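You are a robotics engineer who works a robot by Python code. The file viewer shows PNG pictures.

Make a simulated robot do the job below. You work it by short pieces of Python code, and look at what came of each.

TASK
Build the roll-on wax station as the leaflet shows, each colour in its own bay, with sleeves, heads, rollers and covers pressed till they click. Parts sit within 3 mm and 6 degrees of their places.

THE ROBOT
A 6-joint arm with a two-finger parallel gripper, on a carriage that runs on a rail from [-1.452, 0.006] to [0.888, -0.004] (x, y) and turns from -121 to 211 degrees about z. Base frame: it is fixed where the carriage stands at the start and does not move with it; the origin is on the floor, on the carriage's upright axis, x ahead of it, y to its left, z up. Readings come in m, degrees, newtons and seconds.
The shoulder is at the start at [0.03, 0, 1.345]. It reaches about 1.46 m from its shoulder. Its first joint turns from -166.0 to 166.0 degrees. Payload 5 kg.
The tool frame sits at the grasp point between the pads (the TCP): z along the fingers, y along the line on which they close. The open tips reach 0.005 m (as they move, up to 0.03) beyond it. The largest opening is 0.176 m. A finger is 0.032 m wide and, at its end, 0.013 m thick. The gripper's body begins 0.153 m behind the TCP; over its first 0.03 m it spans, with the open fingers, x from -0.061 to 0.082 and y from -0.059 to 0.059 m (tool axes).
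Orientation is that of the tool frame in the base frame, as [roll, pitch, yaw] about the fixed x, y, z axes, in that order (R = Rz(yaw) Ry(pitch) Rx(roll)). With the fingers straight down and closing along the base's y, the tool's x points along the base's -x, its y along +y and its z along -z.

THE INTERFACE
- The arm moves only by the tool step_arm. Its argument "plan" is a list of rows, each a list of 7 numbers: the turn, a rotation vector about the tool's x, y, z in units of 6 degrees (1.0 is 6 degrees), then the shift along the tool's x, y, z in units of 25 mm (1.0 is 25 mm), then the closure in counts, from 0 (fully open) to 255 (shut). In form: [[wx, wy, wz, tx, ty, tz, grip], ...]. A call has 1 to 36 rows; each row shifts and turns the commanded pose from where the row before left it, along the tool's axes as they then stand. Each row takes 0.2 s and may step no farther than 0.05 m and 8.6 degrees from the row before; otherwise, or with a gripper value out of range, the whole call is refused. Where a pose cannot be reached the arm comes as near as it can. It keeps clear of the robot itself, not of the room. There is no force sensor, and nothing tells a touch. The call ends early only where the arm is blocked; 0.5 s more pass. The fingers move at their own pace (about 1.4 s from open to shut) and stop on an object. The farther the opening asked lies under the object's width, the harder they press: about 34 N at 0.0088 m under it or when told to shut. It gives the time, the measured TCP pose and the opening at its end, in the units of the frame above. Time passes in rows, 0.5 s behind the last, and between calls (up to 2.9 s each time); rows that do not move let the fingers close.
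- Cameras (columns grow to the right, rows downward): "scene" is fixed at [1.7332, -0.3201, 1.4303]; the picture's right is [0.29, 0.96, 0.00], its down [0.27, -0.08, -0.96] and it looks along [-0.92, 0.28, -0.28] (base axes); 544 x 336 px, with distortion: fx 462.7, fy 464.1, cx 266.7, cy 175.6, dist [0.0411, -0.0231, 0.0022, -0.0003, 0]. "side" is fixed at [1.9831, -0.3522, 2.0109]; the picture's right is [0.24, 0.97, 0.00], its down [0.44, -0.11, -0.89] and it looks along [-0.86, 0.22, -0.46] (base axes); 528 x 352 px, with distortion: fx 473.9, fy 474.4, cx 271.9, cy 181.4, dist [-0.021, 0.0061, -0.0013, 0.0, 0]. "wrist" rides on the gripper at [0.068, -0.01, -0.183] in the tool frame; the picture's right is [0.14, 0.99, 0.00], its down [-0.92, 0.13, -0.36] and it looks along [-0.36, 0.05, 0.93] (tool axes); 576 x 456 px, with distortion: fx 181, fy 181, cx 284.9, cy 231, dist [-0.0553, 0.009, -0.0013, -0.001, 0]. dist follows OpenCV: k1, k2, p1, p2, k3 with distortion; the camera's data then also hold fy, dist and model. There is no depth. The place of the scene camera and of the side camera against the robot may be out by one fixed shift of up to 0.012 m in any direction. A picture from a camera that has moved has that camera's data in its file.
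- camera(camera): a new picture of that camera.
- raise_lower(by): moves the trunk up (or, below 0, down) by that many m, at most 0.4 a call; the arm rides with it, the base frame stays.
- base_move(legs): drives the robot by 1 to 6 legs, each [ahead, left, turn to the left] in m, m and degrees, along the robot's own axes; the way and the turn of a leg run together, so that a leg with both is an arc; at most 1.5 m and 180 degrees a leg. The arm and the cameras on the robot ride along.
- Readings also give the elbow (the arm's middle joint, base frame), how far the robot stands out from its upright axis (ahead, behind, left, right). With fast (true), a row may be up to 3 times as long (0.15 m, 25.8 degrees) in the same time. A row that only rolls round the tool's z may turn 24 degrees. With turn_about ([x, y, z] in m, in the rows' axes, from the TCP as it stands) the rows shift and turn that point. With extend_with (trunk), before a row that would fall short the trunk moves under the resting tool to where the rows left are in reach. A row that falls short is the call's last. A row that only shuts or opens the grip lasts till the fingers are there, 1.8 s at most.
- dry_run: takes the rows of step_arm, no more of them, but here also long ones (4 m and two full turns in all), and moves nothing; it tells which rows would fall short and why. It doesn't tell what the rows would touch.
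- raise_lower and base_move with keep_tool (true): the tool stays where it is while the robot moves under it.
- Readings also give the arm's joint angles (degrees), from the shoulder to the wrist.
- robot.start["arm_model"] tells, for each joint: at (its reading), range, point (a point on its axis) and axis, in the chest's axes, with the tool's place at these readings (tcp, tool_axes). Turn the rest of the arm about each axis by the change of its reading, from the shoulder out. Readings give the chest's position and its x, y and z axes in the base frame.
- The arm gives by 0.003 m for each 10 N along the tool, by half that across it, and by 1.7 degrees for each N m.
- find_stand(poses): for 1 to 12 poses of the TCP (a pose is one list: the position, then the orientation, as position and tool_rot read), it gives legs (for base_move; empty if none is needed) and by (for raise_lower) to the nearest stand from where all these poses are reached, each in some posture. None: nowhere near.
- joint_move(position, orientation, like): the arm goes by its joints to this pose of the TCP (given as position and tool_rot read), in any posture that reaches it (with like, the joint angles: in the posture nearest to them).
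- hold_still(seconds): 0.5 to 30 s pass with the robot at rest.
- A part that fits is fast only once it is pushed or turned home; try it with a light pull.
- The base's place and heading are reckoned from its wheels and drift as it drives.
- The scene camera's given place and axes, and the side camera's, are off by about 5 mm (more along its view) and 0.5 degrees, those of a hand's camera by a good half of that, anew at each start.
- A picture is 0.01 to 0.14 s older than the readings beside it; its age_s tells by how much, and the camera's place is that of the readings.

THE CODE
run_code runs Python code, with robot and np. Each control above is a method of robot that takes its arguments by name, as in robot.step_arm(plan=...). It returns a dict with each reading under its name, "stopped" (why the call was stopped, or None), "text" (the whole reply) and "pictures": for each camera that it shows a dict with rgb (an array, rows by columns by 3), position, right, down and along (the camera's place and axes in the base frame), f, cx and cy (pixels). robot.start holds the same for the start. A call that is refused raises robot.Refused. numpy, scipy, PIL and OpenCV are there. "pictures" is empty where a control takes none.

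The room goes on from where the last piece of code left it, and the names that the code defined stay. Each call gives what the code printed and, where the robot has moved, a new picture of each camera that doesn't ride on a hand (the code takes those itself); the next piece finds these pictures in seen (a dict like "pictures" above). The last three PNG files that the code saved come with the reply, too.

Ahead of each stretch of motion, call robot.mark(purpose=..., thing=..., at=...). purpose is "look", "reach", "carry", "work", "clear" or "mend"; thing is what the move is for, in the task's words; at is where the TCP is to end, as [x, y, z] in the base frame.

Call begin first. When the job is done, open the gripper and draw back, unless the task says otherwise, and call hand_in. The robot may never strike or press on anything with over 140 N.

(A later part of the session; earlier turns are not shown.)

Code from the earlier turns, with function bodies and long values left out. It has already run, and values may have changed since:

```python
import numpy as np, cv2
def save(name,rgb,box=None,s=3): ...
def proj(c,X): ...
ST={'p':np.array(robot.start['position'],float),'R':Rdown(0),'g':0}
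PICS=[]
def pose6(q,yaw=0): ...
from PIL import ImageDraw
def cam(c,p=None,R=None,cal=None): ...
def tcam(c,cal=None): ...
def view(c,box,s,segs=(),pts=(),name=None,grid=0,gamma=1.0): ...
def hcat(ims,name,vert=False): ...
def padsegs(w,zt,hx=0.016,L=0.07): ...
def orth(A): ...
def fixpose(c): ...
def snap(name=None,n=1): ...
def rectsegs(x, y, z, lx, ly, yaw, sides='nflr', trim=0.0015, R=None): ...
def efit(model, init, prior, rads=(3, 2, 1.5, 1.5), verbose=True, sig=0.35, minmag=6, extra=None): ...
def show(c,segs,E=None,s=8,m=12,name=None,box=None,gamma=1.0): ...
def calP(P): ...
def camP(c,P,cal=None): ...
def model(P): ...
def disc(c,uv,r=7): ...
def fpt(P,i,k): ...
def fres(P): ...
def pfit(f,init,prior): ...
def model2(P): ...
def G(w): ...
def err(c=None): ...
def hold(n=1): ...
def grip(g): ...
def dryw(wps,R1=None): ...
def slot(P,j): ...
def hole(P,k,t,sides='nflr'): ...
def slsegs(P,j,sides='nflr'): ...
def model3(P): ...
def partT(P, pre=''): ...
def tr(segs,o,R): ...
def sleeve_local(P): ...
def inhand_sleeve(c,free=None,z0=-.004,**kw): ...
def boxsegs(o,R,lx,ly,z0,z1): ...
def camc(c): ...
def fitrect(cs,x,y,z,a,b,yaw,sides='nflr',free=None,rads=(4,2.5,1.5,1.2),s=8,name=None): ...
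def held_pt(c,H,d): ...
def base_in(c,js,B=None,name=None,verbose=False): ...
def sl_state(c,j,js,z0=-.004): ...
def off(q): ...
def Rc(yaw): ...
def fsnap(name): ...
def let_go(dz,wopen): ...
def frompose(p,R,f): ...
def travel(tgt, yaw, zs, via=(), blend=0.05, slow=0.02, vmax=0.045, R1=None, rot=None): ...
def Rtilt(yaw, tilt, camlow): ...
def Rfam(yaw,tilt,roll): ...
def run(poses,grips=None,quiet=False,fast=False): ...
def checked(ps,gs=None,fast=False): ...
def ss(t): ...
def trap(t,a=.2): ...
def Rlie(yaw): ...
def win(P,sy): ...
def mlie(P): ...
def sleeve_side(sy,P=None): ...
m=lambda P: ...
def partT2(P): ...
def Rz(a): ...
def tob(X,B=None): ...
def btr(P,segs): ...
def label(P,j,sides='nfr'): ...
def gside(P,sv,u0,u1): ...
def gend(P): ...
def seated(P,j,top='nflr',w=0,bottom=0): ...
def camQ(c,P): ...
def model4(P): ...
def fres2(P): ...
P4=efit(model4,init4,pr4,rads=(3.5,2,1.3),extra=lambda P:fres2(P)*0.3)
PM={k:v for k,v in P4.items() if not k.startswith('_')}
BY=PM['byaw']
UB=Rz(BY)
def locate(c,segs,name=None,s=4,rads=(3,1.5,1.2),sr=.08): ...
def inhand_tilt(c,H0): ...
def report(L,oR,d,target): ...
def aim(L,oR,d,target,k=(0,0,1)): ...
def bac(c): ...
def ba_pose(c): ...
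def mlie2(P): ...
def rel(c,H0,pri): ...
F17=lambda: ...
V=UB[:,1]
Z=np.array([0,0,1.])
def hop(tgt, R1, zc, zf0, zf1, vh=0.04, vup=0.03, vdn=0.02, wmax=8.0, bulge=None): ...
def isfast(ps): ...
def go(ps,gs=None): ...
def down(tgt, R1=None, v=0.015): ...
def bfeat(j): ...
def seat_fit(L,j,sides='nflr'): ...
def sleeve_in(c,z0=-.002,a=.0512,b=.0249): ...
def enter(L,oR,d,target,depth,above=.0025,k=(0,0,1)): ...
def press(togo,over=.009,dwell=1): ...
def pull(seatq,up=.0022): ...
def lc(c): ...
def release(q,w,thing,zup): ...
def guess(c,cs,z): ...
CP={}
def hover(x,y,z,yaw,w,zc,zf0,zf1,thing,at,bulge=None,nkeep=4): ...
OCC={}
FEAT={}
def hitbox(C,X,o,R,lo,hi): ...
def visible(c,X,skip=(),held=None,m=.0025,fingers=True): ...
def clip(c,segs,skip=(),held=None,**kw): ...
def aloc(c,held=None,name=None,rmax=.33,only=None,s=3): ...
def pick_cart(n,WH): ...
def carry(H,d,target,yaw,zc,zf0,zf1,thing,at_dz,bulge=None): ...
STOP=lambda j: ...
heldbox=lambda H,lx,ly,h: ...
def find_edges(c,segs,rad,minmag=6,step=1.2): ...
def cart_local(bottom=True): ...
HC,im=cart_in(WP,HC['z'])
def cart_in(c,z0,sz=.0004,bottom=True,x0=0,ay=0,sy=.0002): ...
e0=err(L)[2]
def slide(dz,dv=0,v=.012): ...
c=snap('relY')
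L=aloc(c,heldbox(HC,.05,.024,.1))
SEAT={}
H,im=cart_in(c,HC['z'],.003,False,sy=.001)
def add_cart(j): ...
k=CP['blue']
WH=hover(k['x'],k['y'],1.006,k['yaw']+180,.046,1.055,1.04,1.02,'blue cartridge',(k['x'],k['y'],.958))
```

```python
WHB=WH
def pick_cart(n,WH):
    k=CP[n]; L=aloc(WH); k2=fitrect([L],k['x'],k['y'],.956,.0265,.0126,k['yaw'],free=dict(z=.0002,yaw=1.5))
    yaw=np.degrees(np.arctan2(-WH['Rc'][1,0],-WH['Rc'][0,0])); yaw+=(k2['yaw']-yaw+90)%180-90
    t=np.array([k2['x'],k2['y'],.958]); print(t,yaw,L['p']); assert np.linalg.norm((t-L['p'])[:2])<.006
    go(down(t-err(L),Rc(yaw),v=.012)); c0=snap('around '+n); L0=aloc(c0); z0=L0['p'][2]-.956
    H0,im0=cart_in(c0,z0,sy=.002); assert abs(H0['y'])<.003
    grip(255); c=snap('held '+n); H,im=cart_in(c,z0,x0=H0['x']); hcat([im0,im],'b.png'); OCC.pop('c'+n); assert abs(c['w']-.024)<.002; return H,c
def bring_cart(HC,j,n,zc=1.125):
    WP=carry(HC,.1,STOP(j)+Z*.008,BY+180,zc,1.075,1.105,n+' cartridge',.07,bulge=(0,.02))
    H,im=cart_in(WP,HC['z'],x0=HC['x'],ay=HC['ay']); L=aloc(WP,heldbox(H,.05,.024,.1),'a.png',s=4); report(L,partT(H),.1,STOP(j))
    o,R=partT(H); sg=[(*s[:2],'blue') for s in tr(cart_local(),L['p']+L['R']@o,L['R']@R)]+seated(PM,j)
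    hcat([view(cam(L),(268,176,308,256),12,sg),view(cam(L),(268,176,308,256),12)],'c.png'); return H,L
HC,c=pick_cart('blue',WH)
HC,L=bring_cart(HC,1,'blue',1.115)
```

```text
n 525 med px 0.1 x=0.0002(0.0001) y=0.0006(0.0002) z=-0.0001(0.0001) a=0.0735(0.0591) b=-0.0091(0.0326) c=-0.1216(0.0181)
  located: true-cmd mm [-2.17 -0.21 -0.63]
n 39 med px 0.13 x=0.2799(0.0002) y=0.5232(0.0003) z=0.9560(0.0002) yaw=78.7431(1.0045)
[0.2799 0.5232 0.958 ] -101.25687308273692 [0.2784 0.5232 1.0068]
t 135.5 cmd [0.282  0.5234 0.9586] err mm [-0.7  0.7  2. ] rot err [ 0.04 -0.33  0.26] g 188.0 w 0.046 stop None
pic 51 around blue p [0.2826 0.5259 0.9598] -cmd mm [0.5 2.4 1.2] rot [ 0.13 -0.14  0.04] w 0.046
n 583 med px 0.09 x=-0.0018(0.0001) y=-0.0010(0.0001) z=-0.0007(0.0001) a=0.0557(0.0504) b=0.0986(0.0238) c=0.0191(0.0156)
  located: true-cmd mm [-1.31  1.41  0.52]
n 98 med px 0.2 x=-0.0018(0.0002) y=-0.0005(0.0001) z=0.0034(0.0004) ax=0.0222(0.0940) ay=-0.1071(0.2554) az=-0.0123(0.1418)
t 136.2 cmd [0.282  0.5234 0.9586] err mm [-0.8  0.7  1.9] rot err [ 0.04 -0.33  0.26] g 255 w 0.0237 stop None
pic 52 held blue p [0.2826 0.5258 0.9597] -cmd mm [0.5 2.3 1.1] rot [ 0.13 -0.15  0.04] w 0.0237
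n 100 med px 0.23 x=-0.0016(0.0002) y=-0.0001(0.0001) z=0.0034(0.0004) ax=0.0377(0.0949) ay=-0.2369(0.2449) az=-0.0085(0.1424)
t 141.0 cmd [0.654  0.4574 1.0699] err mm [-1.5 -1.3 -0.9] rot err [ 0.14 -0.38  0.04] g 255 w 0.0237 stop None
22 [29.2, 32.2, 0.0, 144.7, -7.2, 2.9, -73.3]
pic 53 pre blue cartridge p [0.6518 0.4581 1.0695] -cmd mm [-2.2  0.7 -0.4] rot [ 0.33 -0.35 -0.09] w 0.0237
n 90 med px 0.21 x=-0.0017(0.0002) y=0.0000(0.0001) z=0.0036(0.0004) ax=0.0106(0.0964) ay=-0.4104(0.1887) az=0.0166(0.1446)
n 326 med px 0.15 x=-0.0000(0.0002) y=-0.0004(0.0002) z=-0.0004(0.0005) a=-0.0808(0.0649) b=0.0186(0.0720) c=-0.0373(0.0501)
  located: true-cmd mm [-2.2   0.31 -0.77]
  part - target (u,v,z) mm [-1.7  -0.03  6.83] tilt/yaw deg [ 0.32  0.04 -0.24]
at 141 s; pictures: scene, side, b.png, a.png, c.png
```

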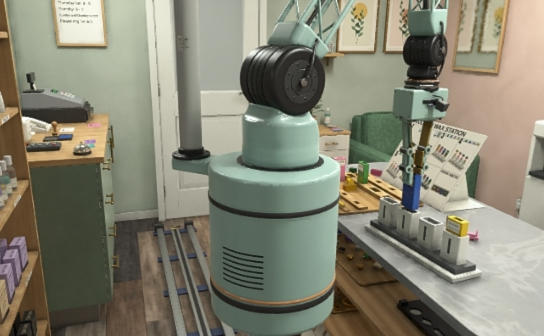

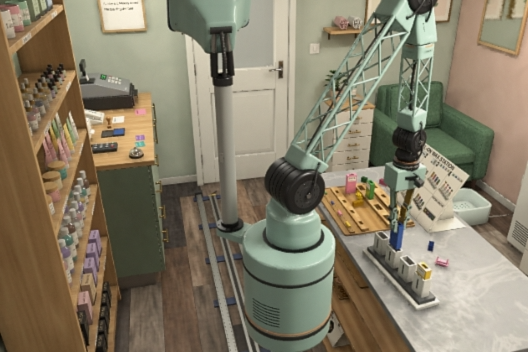

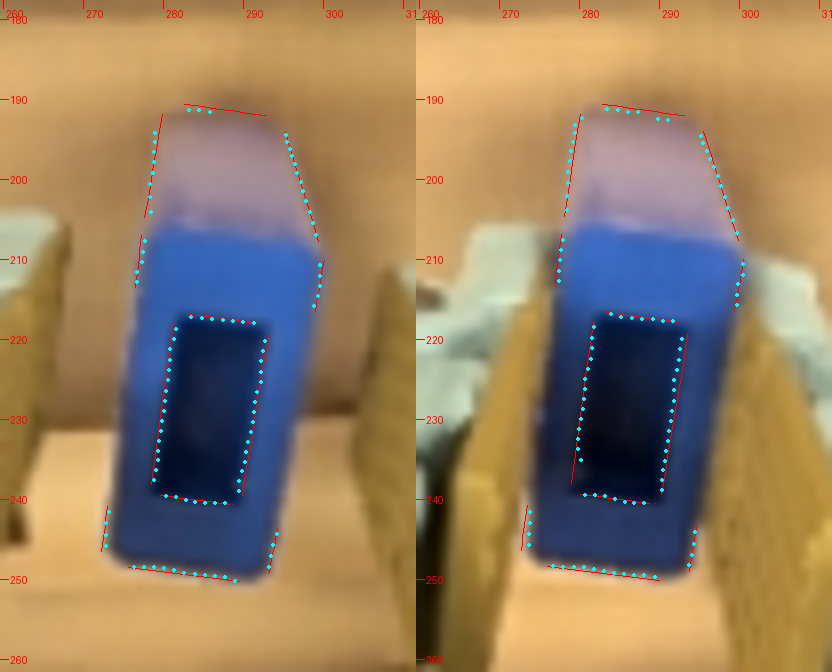

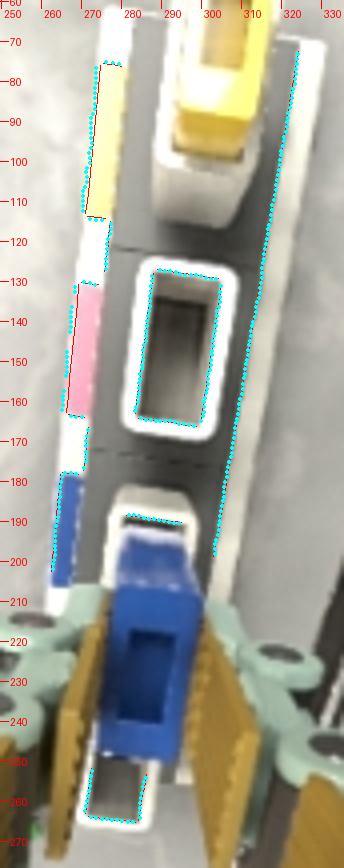

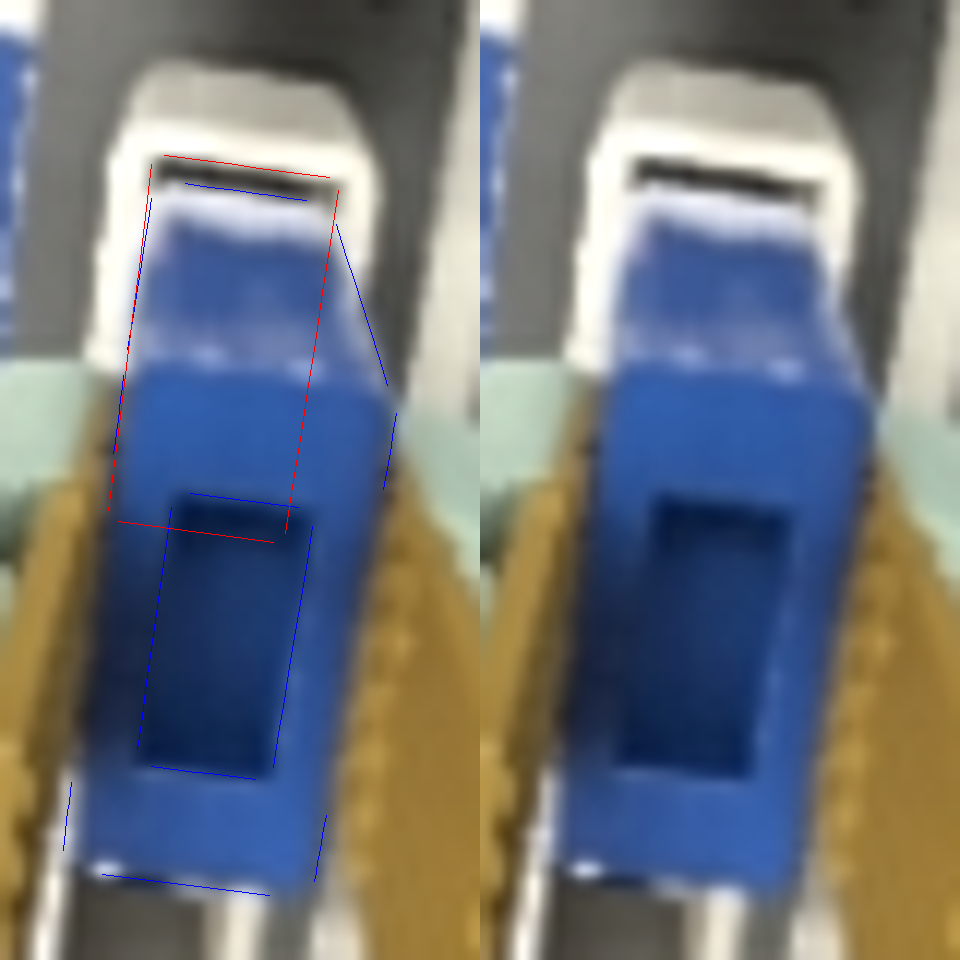

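```python
def put_cart(HC,L,j,n):
    e0=err(L)[2]
    enter(L,partT(HC),.1,STOP(j)+V*.0003,.006,above=.004)
    c=snap('in '+n); L=aloc(c,heldbox(HC,.05,.024,.1)); H,im=cart_in(c,HC['z'],.001,False,x0=HC['x'],ay=HC['ay']); X,a=report(L,partT(H),.1,STOP(j)); print('resist mm',(err(L)[2]-e0)*1e3)
    d=X[2]-STOP(j)[2]; assert d<-.0035
    slide(.063+d+.0015)
    c=snap('seat '+n); L=aloc(c,heldbox(HC,.05,.024,.1)); H,im=cart_in(c,HC['z'],.0007,False,x0=HC['x'],ay=HC['ay']); X,a=report(L,partT(H),.1,STOP(j)); print('resist mm',(err(L)[2]-e0)*1e3)
    assert X[2]-STOP(j)[2]<-.061
    release(ST['p']+Z*.001,.044,n+' cartridge',1.06); add_cart(j); FEAT.pop(f'sl{j}')
    c=snap('rel '+n); L=aloc(c)
    SEAT[j]=fitrect([L],*(slot(PM,j)[:2]),.9955,.0266,.0127,BY,free=dict(z=.0005,yaw=1)); SEAT[j]['L']=L; print(UB.T@([SEAT[j][k] for k in 'xyz']-slot(PM,j))*1e3)
put_cart(HC,L,1,'blue')
k=CP['green']; WH=hover(k['x'],k['y'],1.006,k['yaw']+180,.046,1.055,1.04,1.02,'green cartridge',(k['x'],k['y'],.958))
save('a.png',WH['rgb'],(0,0,576,370),2.6)
```

```text
part - target (u,v,z) mm [-1.7  -0.33  2.83] tilt/yaw deg [ 0.32  0.04 -0.24]
t 142.7 cmd [0.6556 0.4579 1.057 ] err mm [-2.1 -0.9 -0.5] rot err [ 0.21 -0.07 -0.  ] g 255 w 0.0237 stop None
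pic 54 in blue p [0.6548 0.4575 1.0557] -cmd mm [-0.8 -0.4 -1.3] rot [ 0.32 -0.13  0.09] w 0.0237
n 319 med px 0.16 x=-0.0008(0.0002) y=-0.0003(0.0002) z=0.0001(0.0004) a=-0.1021(0.0643) b=0.0260(0.0722) c=-0.1204(0.0483)
  located: true-cmd mm [-1.6  -0.78 -1.23]
n 64 med px 0.2 x=-0.0018(0.0004) y=0.0000(0.0001) z=0.0040(0.0008) ax=0.0006(0.1000) ay=-0.3728(0.2937) az=0.0284(0.1466)
  part - target (u,v,z) mm [-0.   -0.87 -6.83] tilt/yaw deg [0.31 0.23 0.08]
resist mm -0.4650899749782944
t 144.3 cmd [0.6556 0.4579 0.9994] err mm [-1.5 -0.1 -0.2] rot err [ 0.11 -0.08 -0.  ] g 255 w 0.0237 stop None
pic 55 seat blue p [0.6545 0.4588 0.9994] -cmd mm [-1.2  0.8  0.1] rot [ 0.19 -0.06  0.09] w 0.0237
n 408 med px 0.14 x=-0.0003(0.0001) y=-0.0007(0.0001) z=0.0001(0.0002) a=-0.1086(0.0569) b=0.0318(0.0643) c=-0.1279(0.0355)
  located: true-cmd mm [-1.48  0.11  0.15]
n 66 med px 0.17 x=-0.0017(0.0003) y=-0.0000(0.0001) z=0.0038(0.0006) ax=-0.0006(0.1000) ay=-0.3573(0.2933) az=0.0320(0.1448)
  part - target (u,v,z) mm [  0.16  -0.21 -63.  ] tilt/yaw deg [0.18 0.31 0.06]
resist mm 0.9184924572381847
t 145.1 cmd [0.6556 0.4579 1.0004] err mm [-1.   0.9  0.2] rot err [ 0.11 -0.08 -0.  ] g 191.0 w 0.044 stop None
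pic 56 rel blue p [0.6539 0.4588 1.0003] -cmd mm [-1.7  0.9 -0.1] rot [ 0.25 -0.03 -0.01] w 0.044
n 425 med px 0.14 x=0.0002(0.0001) y=-0.0007(0.0001) z=0.0001(0.0002) a=-0.1762(0.0564) b=0.0291(0.0638) c=-0.0574(0.0332)
  located: true-cmd mm [-1.44  0.23 -0.01]
n 46 med px 0.11 x=0.6520(0.0003) y=0.4590(0.0001) z=0.9954(0.0005) yaw=6.3326(0.7196)
[  0.4426   0.6449 111.7019]
t 150.2 cmd [0.1269 0.6005 1.0074] err mm [-1.2 -1.5 -0.1] rot err [-0.1  -0.2  -0.01] g 188.0 w 0.0466 stop None
23 [-3.3, 54.1, 0.0, 89.0, -0.2, 37.0, -41.1]
pic 57 hover green cartridge p [0.1254 0.5996 1.0064] -cmd mm [-1.5 -1.  -0.9] rot [ 0.03 -0.31  0.05] w 0.0466
at 150 s; pictures: scene, side, a.png
```

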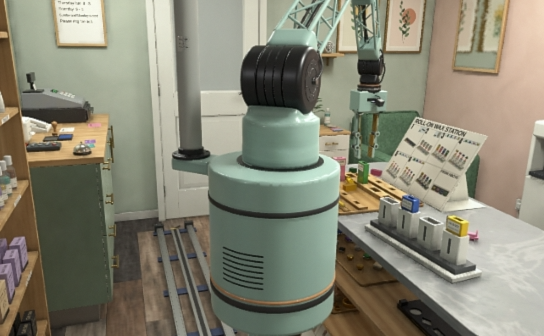

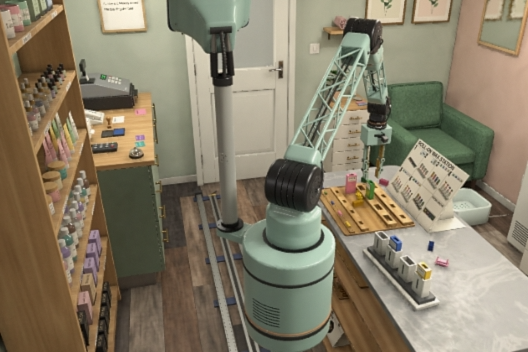

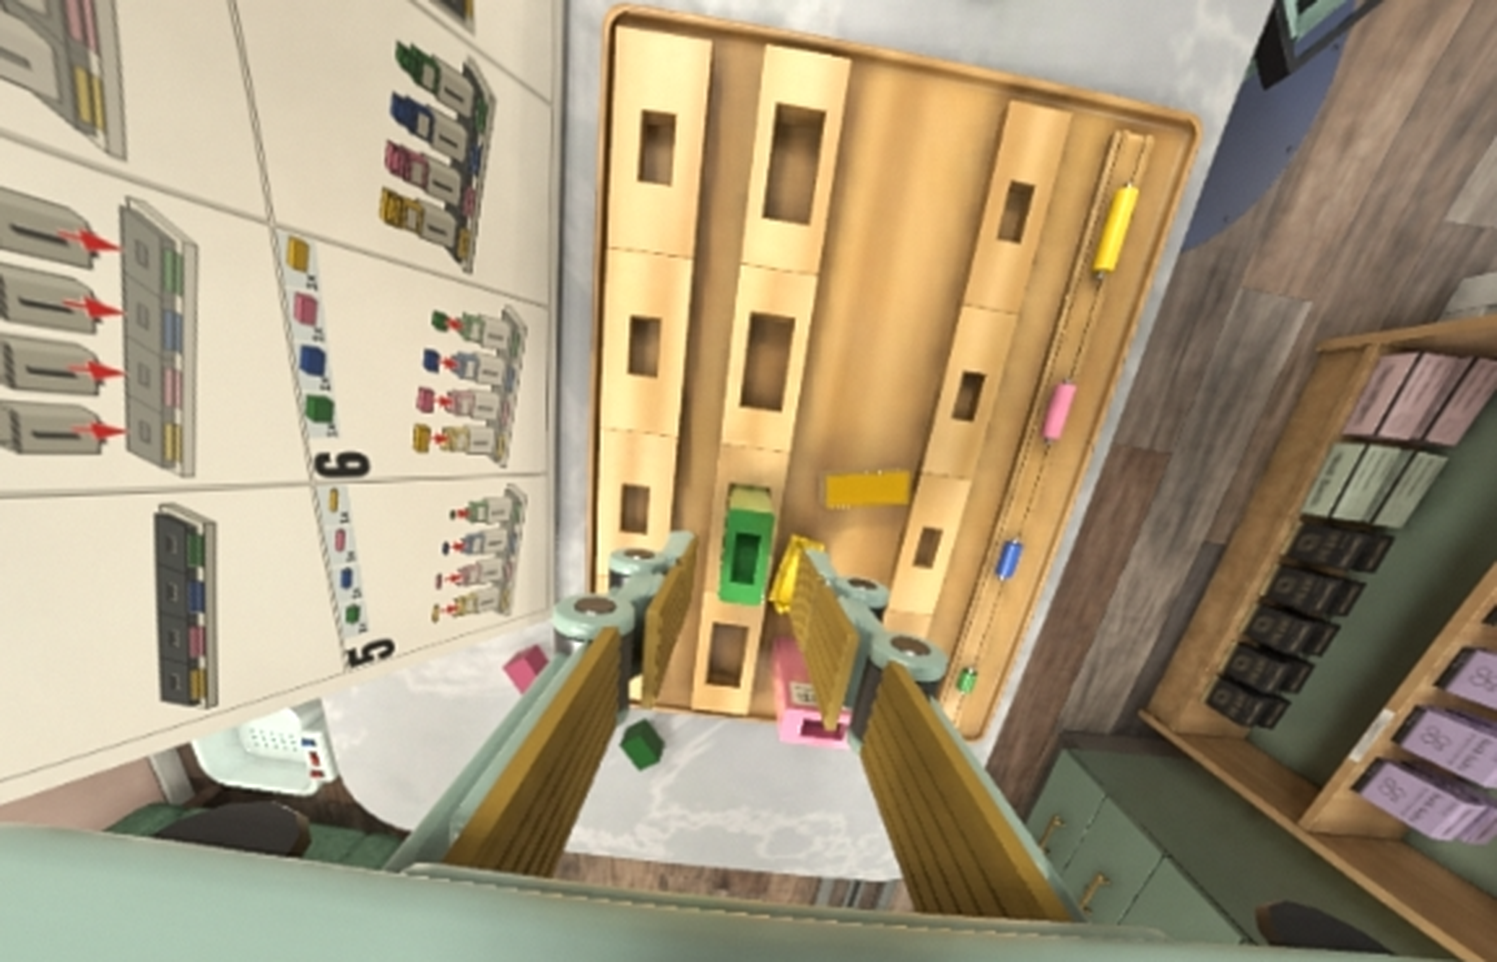

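```python
WHG=WH
HC,c=pick_cart('green',WH)
HC,L=bring_cart(HC,0,'green',1.105)
```

```text
n 482 med px 0.09 x=-0.0013(0.0002) y=0.0002(0.0002) z=0.0005(0.0002) a=-0.0075(0.0649) b=0.0294(0.0628) c=0.0146(0.0276)
  located: true-cmd mm [-2.81 -0.82 -0.44]
n 39 med px 0.09 x=0.1249(0.0003) y=0.5999(0.0002) z=0.9560(0.0002) yaw=-0.7650(1.0108)
[0.1249 0.5999 0.958 ] 179.23502666295104 [0.1241 0.5997 1.0069]
t 151.6 cmd [0.1277 0.6007 0.9584] err mm [-2.7 -0.7 -0.6] rot err [-0.1  -0.2   0.16] g 188.0 w 0.0466 stop None
pic 58 around green p [0.126  0.6013 0.9573] -cmd mm [-1.7  0.5 -1.1] rot [ 0.1  -0.21  0.17] w 0.0466
n 542 med px 0.08 x=-0.0007(0.0001) y=-0.0005(0.0001) z=0.0001(0.0002) a=-0.0288(0.0554) b=0.0216(0.0529) c=0.0639(0.0233)
  located: true-cmd mm [-2.37  0.06 -0.97]
n 99 med px 0.23 x=-0.0005(0.0002) y=0.0010(0.0001) z=0.0018(0.0004) ax=0.0029(0.0976) ay=-0.3867(0.2205) az=-0.0409(0.1453)
t 152.4 cmd [0.1277 0.6007 0.9584] err mm [-1.6  0.6 -0.3] rot err [-0.   -0.1   0.16] g 255 w 0.0239 stop None
pic 59 held green p [0.1259 0.6017 0.9578] -cmd mm [-1.8  1.  -0.6] rot [ 0.19 -0.23  0.21] w 0.0239
n 100 med px 0.24 x=-0.0005(0.0002) y=-0.0004(0.0001) z=0.0017(0.0004) ax=0.0027(0.0941) ay=-0.1846(0.2439) az=-0.0145(0.1436)
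t 157.9 cmd [0.5657 0.4483 1.0686] err mm [ 0.6  0.4 -0.3] rot err [ 0.12 -0.18  0.04] g 255 w 0.0239 stop None
25 [18.9, 32.8, 0.0, 142.1, -3.5, 5.0, -66.7]
pic 60 pre green cartridge p [0.565  0.4486 1.0686] -cmd mm [-0.7  0.4  0.1] rot [ 0.18 -0.26 -0.05] w 0.0239
n 100 med px 0.21 x=-0.0004(0.0002) y=-0.0004(0.0001) z=0.0017(0.0004) ax=0.0296(0.0937) ay=0.1943(0.2119) az=0.0235(0.1423)
n 398 med px 0.15 x=0.0005(0.0003) y=-0.0002(0.0002) z=-0.0008(0.0005) a=-0.0685(0.0603) b=0.0414(0.0675) c=-0.0253(0.0430)
  located: true-cmd mm [-0.27  0.2  -0.72]
  part - target (u,v,z) mm [1.65 0.25 7.43] tilt/yaw deg [ 0.22 -0.44 -0.19]
at 158 s; pictures: scene, side, b.png, a.png, c.png
```

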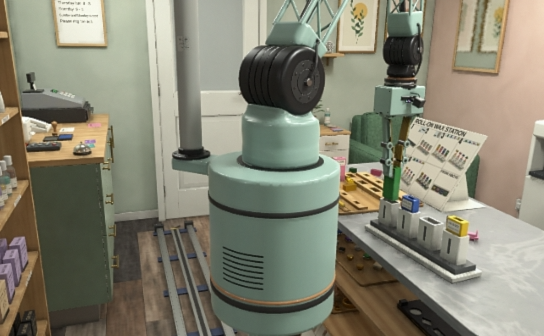

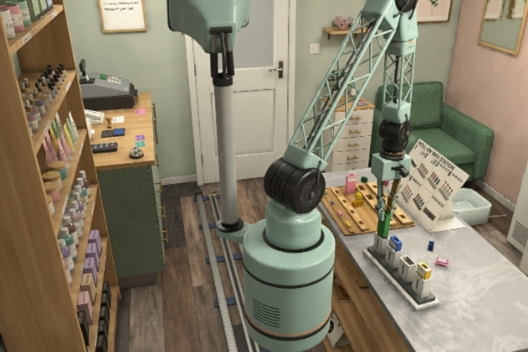

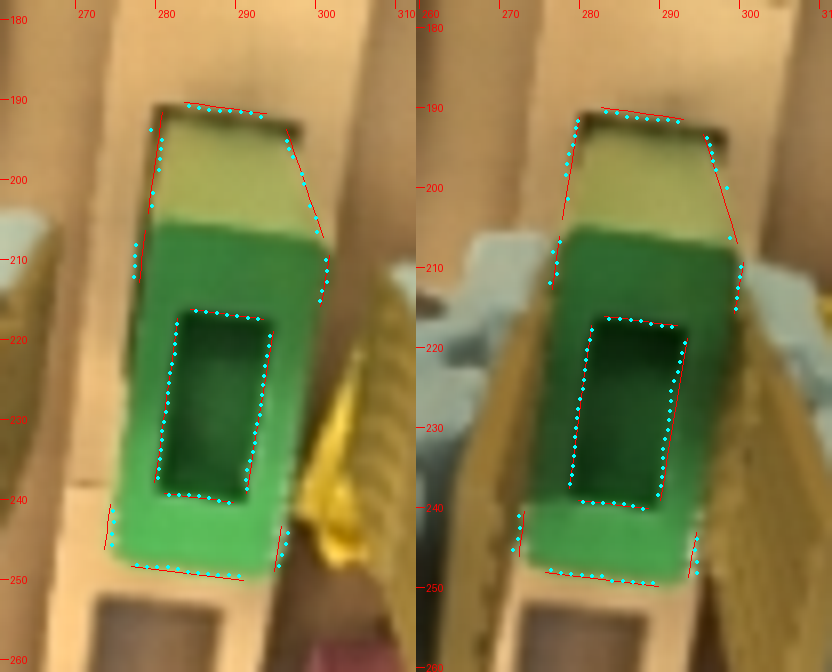

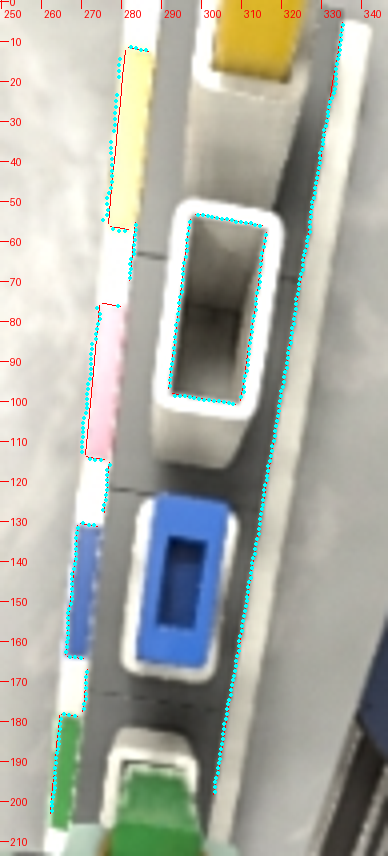

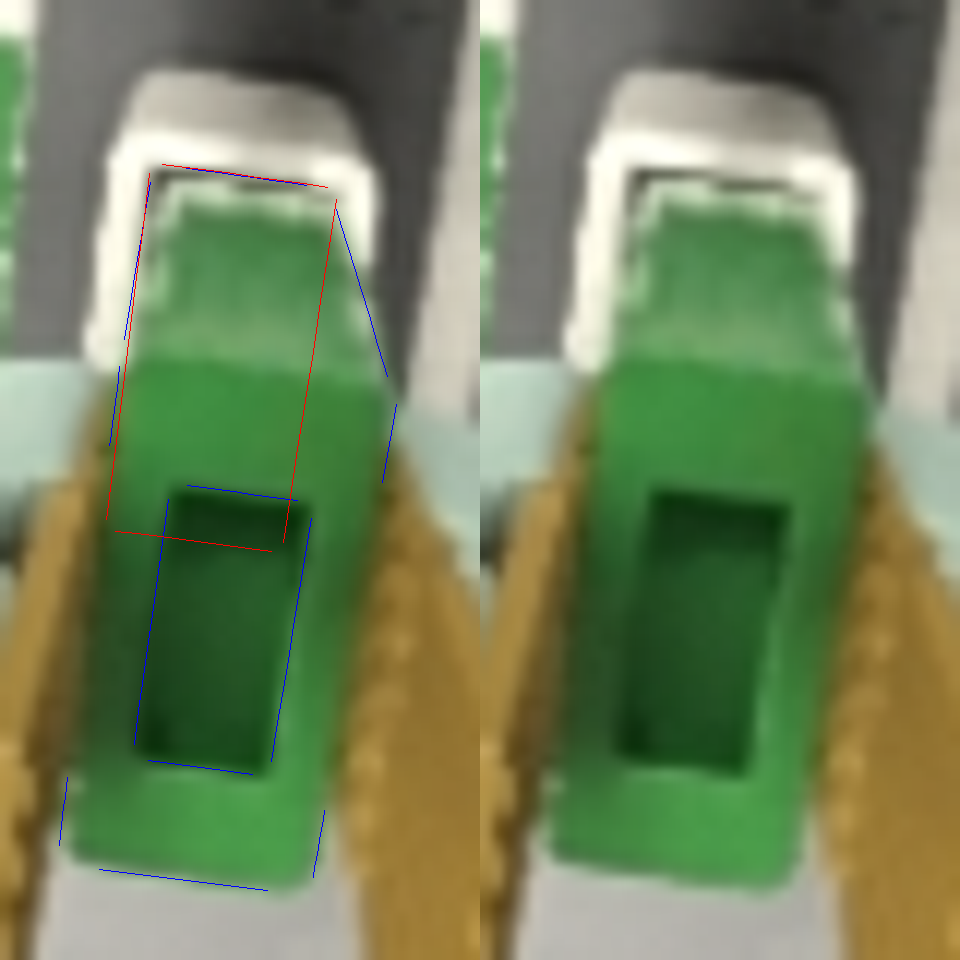

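```python
HC.update(ay=-.4,y=-.0001)
put_cart(HC,L,0,'green')
k=CP['pink']; WH=hover(k['x'],k['y'],1.006,k['yaw']+180,.046,1.055,1.04,1.02,'pink cartridge',(k['x'],k['y'],.958))
save('a.png',WH['rgb'],(0,0,576,370),2.6)
```

```text
part - target (u,v,z) mm [ 0.61 -0.33  3.43] tilt/yaw deg [ 0.22  0.16 -0.19]
t 159.3 cmd [0.5651 0.4485 1.0551] err mm [-0.3  1.1  0.7] rot err [ 0.12 -0.18  0.44] g 255 w 0.0239 stop None
pic 61 in green p [0.5645 0.4492 1.0566] -cmd mm [-0.5  0.7  1.4] rot [ 0.42 -0.34  0.43] w 0.0239
n 398 med px 0.15 x=-0.0006(0.0003) y=-0.0008(0.0002) z=-0.0008(0.0005) a=-0.1361(0.0610) b=0.0354(0.0704) c=-0.1596(0.0416)
  located: true-cmd mm [-1.16 -0.05  0.65]
n 68 med px 0.17 x=-0.0008(0.0004) y=-0.0003(0.0001) z=0.0026(0.0008) ax=-0.0002(0.1000) ay=-0.3392(0.2937) az=0.0321(0.1452)
  part - target (u,v,z) mm [-1.01  0.6  -5.47] tilt/yaw deg [ 0.34 -0.01  0.33]
resist mm 1.3648691466903173
t 161.0 cmd [0.5651 0.4485 0.9961] err mm [1.4 1.2 1.2] rot err [0.2  0.03 0.24] g 255 w 0.0239 stop None
pic 62 seat green p [0.5655 0.4499 0.9979] -cmd mm [0.4 1.3 1.8] rot [ 0.21 -0.13  0.17] w 0.0239
n 401 med px 0.12 x=-0.0009(0.0002) y=-0.0005(0.0002) z=-0.0001(0.0003) a=-0.0842(0.0542) b=-0.0013(0.0688) c=-0.0614(0.0380)
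  located: true-cmd mm [-0.48  0.83  1.62]
n 67 med px 0.19 x=-0.0007(0.0003) y=-0.0003(0.0001) z=0.0022(0.0006) ax=0.0001(0.1000) ay=-0.3386(0.2930) az=0.0302(0.1456)
  part - target (u,v,z) mm [ -0.45   1.16 -63.15] tilt/yaw deg [0.21 0.18 0.17]
resist mm 2.333803148507174
t 161.9 cmd [0.5651 0.4485 0.9971] err mm [ 0.1  0.1 -1. ] rot err [ 0.12 -0.18  0.34] g 191.0 w 0.0445 stop None
pic 63 rel green p [0.5655 0.4498 0.9963] -cmd mm [ 0.4  1.3 -0.8] rot [ 0.29 -0.2   0.26] w 0.0445
n 406 med px 0.13 x=-0.0008(0.0002) y=-0.0004(0.0002) z=0.0001(0.0003) a=-0.0930(0.0549) b=0.0202(0.0683) c=-0.1138(0.0391)
  located: true-cmd mm [-0.33  0.89 -0.7 ]
n 48 med px 0.11 x=0.5642(0.0003) y=0.4488(0.0001) z=0.9954(0.0005) yaw=6.3552(0.7183)
[  0.0847  -0.0234 111.7325]
t 167.2 cmd [0.028  0.5416 1.0075] err mm [ 0.3 -0.5 -2.9] rot err [-0.11 -0.3   0.16] g 188.0 w 0.0465 stop None
23 [-10.2, 56.8, 0.0, 82.1, -0.4, 41.4, -123.5]
pic 64 hover pink cartridge p [0.0274 0.5417 1.0054] -cmd mm [-0.5  0.1 -2. ] rot [ 0.05 -0.15  0.21] w 0.0465
at 167 s; pictures: scene, side, a.png
```

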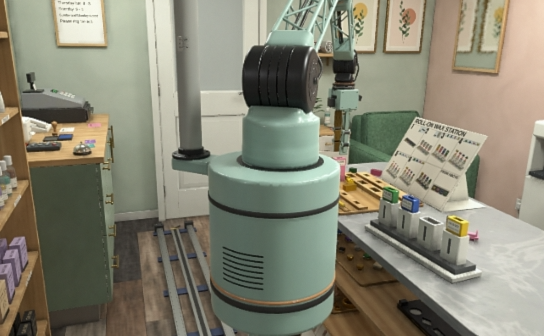

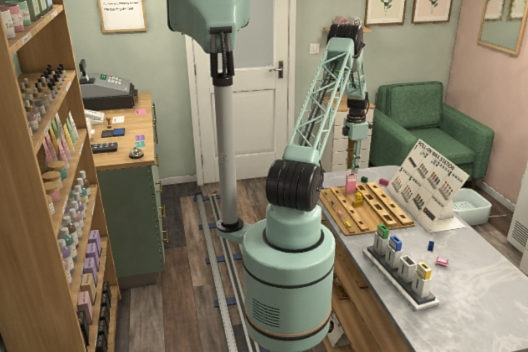

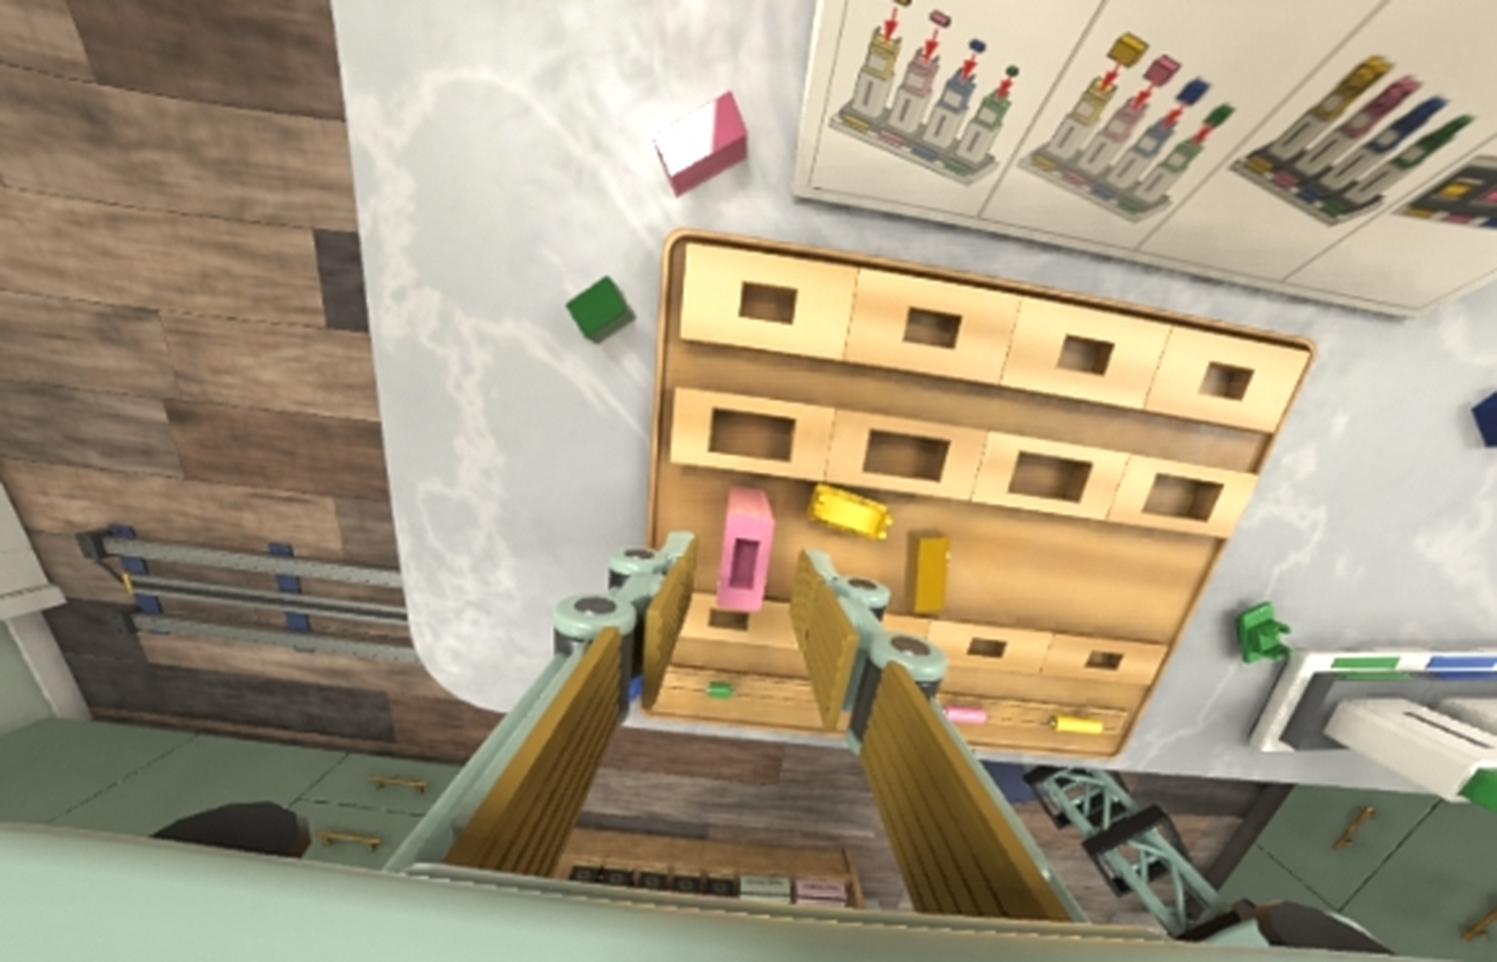

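```python
WHP=WH
FEAT['ch2']=hole(PM,'ch2','ch')
HC,c=pick_cart('pink',WH); WPK=PICS[-2]
HC,L=bring_cart(HC,2,'pink',1.122)
```

```text
n 528 med px 0.09 x=-0.0007(0.0002) y=0.0003(0.0002) z=0.0005(0.0003) a=-0.0051(0.0632) b=-0.0116(0.0560) c=-0.0529(0.0249)
  located: true-cmd mm [-1.25  0.4  -1.57]
n 39 med px 0.15 x=0.0266(0.0002) y=0.5402(0.0003) z=0.9560(0.0002) yaw=88.9330(1.0238)
[0.0266 0.5402 0.958 ] -91.06703858211954 [0.0267 0.542  1.0059]
t 168.8 cmd [0.0278 0.5398 0.9596] err mm [-1.7 -0.9  0.1] rot err [-0.11 -0.3  -0.03] g 188.0 w 0.0458 stop None
pic 65 around pink p [0.0268 0.5414 0.9591] -cmd mm [-1.   1.6 -0.4] rot [ 0.14 -0.22  0.  ] w 0.0458
n 605 med px 0.1 x=-0.0009(0.0001) y=-0.0019(0.0001) z=-0.0003(0.0002) a=-0.0890(0.0562) b=0.0087(0.0457) c=-0.0526(0.0206)
  located: true-cmd mm [-1.87 -0.28 -0.75]
n 106 med px 0.15 x=0.0007(0.0002) y=0.0004(0.0001) z=0.0031(0.0004) ax=0.0380(0.0926) ay=-0.2322(0.1891) az=-0.0440(0.1398)
t 169.6 cmd [0.0278 0.5398 0.9596] err mm [-1.7 -1.   0.5] rot err [-0.1  -0.2  -0.03] g 255 w 0.0241 stop None
pic 66 held pink p [0.0269 0.5413 0.9595] -cmd mm [-0.9  1.5 -0. ] rot [ 0.15 -0.14 -0.  ] w 0.0241
n 92 med px 0.26 x=0.0004(0.0002) y=-0.0001(0.0001) z=0.0030(0.0004) ax=-0.0617(0.0958) ay=-0.1860(0.2091) az=0.0330(0.1420)
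t 176.9 cmd [0.7401 0.4662 1.0694] err mm [-3.3  0.2  0. ] rot err [-0.27 -0.32  0.13] g 255 w 0.0241 stop None
34 [40.2, 32.2, 0.0, 145.1, -4.6, 2.9, -87.0]
pic 67 pre pink cartridge p [0.7378 0.468  1.07  ] -cmd mm [-2.3  1.8  0.6] rot [-0.13 -0.26  0.18] w 0.0241
n 96 med px 0.25 x=0.0003(0.0002) y=-0.0004(0.0001) z=0.0032(0.0004) ax=0.0105(0.0970) ay=-0.2497(0.1882) az=0.0005(0.1428)
n 154 med px 0.15 x=-0.0001(0.0003) y=-0.0007(0.0003) z=-0.0008(0.0008) a=-0.0249(0.0773) b=-0.0082(0.0759) c=-0.0420(0.0555)
  located: true-cmd mm [-2.37  1.08 -0.16]
  part - target (u,v,z) mm [-1.15 -0.13  7.32] tilt/yaw deg [-0.08 -0.01  0.04]
at 177 s; pictures: scene, side, b.png, a.png, c.png
```

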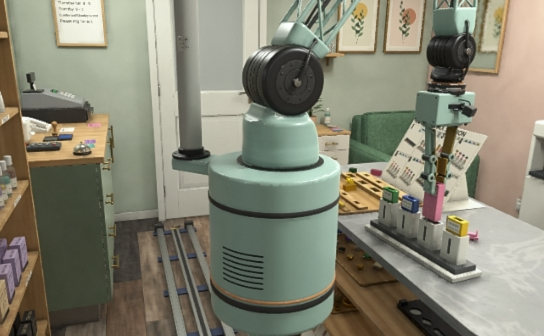

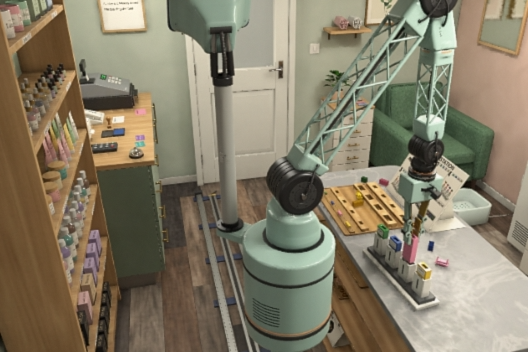

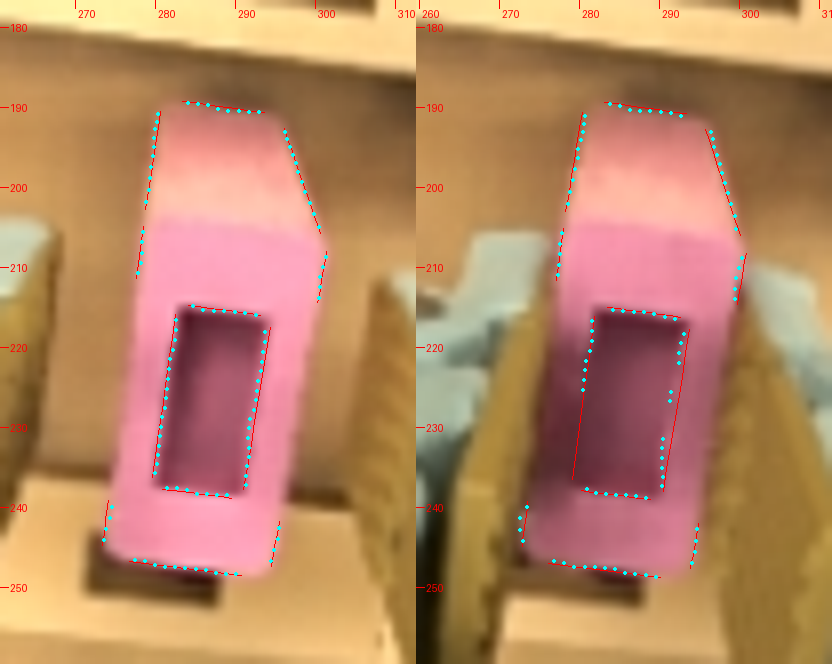

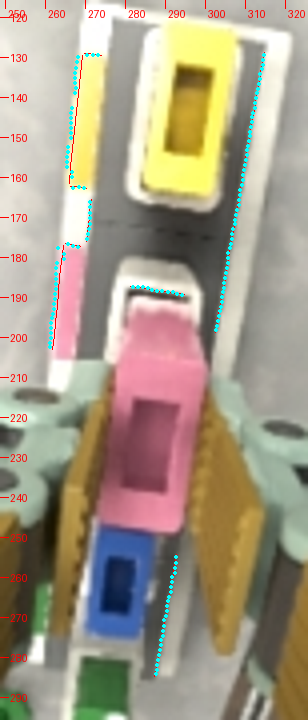

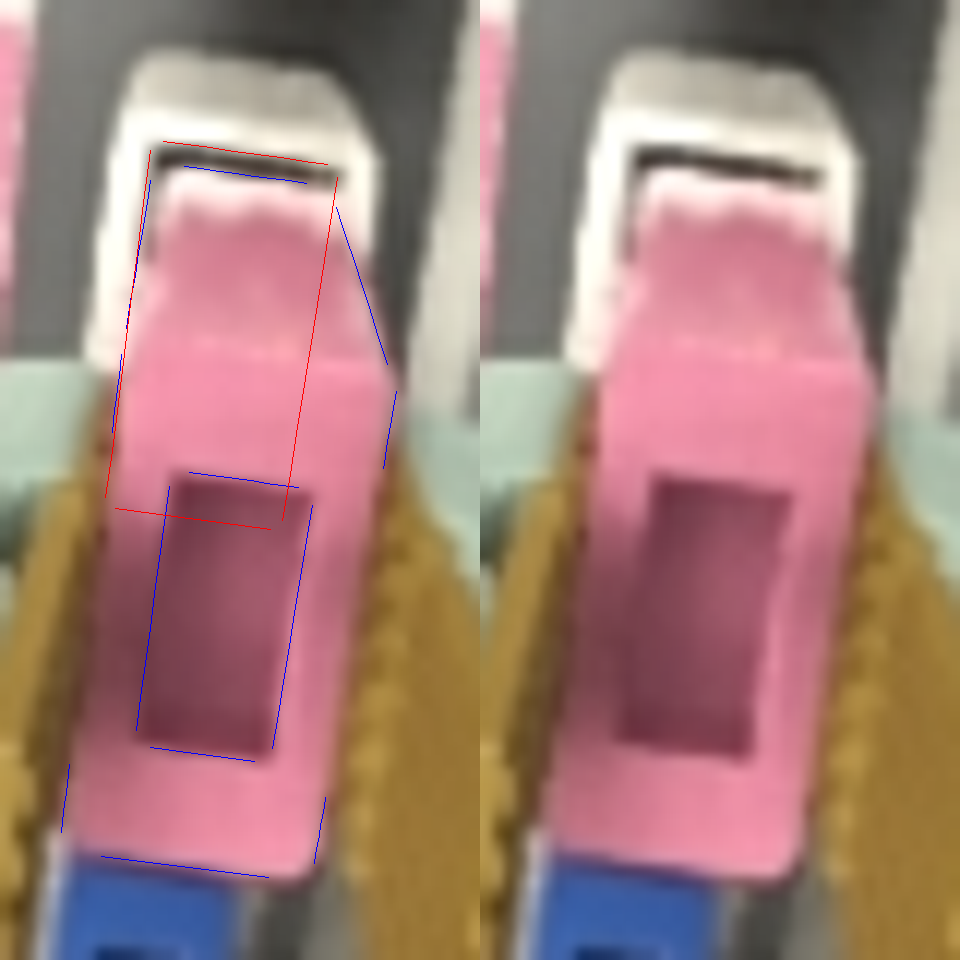

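```python
HC.update(y=-.0001)
put_cart(HC,L,2,'pink')
LOC={}
def getL(i):
    if i not in LOC: LOC[i]=lc(PICS[i]) if f'_p{i}0' in P4 else None
    return LOC[i]
def crops(X,idx,name,r=.035,size=400,gamma=1.0,segs=(),cols=4):
    ims=[]
    for i in idx:
        c=cam(getL(i) or PICS[i]); uv=proj(c,X)[0]; d=(np.array(X)-c['position'])@c['along']; h=int(r/d*181*1.1)+2
        s=max(2,int(size/(2*h))); im=view(c,(uv[0]-h,uv[1]-h,uv[0]+h,uv[1]+h),s,segs,grid=10,gamma=gamma); ImageDraw.Draw(im).text((im.width-30,im.height-14),str(i),fill='blue'); ims.append(im)
    rows=[hcat(ims[k:k+cols],'tmp.jpg') for k in range(0,len(ims),cols)]; hcat(rows,name,vert=True)
crops((.666,.668,.865),[7,13,14,23,39,12,50,40],'a.png')
crops((.458,.505,.865),[6,12,13,14,43,44,50,51],'b.png')
crops((.095,.558,.87),[21,22,36,37,64,65,50,2],'c.png')
```

```text
part - target (u,v,z) mm [-1.15 -0.69  3.32] tilt/yaw deg [-0.08 -0.01  0.04]
t 178.3 cmd [0.7412 0.467  1.0561] err mm [-2.7  1.4  0.3] rot err [-0.27 -0.32  0.18] g 255 w 0.0241 stop None
pic 68 in pink p [0.7395 0.4699 1.0566] -cmd mm [-1.7  2.9  0.6] rot [-0.11 -0.23  0.11] w 0.0241
n 153 med px 0.23 x=-0.0003(0.0005) y=-0.0016(0.0003) z=-0.0011(0.0009) a=-0.0474(0.0776) b=0.0100(0.0774) c=-0.0108(0.0544)
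  located: true-cmd mm [-1.96  1.3  -0.52]
n 69 med px 0.15 x=-0.0001(0.0004) y=-0.0003(0.0001) z=0.0041(0.0008) ax=0.0009(0.1000) ay=-0.2561(0.2932) az=0.0098(0.1435)
  part - target (u,v,z) mm [-0.02  0.69 -7.2 ] tilt/yaw deg [-0.08  0.04 -0.05]
resist mm -0.3510983237748899
t 180.1 cmd [0.7412 0.467  0.9988] err mm [-2.6  3.   1.5] rot err [ 0.02 -0.19  0.18] g 255 w 0.0241 stop None
pic 69 seat pink p [0.7397 0.4687 0.9983] -cmd mm [-1.5  1.7 -0.4] rot [ 0.27 -0.32  0.12] w 0.0241
n 175 med px 0.16 x=-0.0007(0.0004) y=-0.0003(0.0002) z=-0.0023(0.0006) a=-0.0257(0.0786) b=0.0197(0.0781) c=-0.0136(0.0477)
  located: true-cmd mm [-2.19  1.39 -2.7 ]
n 68 med px 0.2 x=0.0001(0.0003) y=-0.0003(0.0001) z=0.0037(0.0006) ax=0.0005(0.1000) ay=-0.2347(0.2930) az=0.0041(0.1448)
  part - target (u,v,z) mm [  0.16   1.51 -66.35] tilt/yaw deg [ 0.31 -0.1  -0.04]
resist mm -2.531974880295107
t 181.0 cmd [0.7412 0.467  0.9998] err mm [-1.2  1.3  2.5] rot err [ 0.12 -0.18  0.18] g 191.0 w 0.0439 stop None
pic 70 rel pink p [0.7411 0.4696 1.0007] -cmd mm [-0.1  2.6  0.9] rot [ 0.33 -0.28  0.18] w 0.0439
n 187 med px 0.16 x=-0.0008(0.0003) y=-0.0011(0.0002) z=-0.0017(0.0007) a=-0.0337(0.0787) b=0.0164(0.0781) c=-0.0430(0.0463)
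  located: true-cmd mm [-0.91  1.54 -0.82]
n 47 med px 0.17 x=0.7394(0.0003) y=0.4676(0.0001) z=0.9953(0.0005) yaw=6.4017(0.7365)
[  0.146   -0.1922 111.6582]
at 181 s; pictures: scene, side, a.png, b.png, c.png
```

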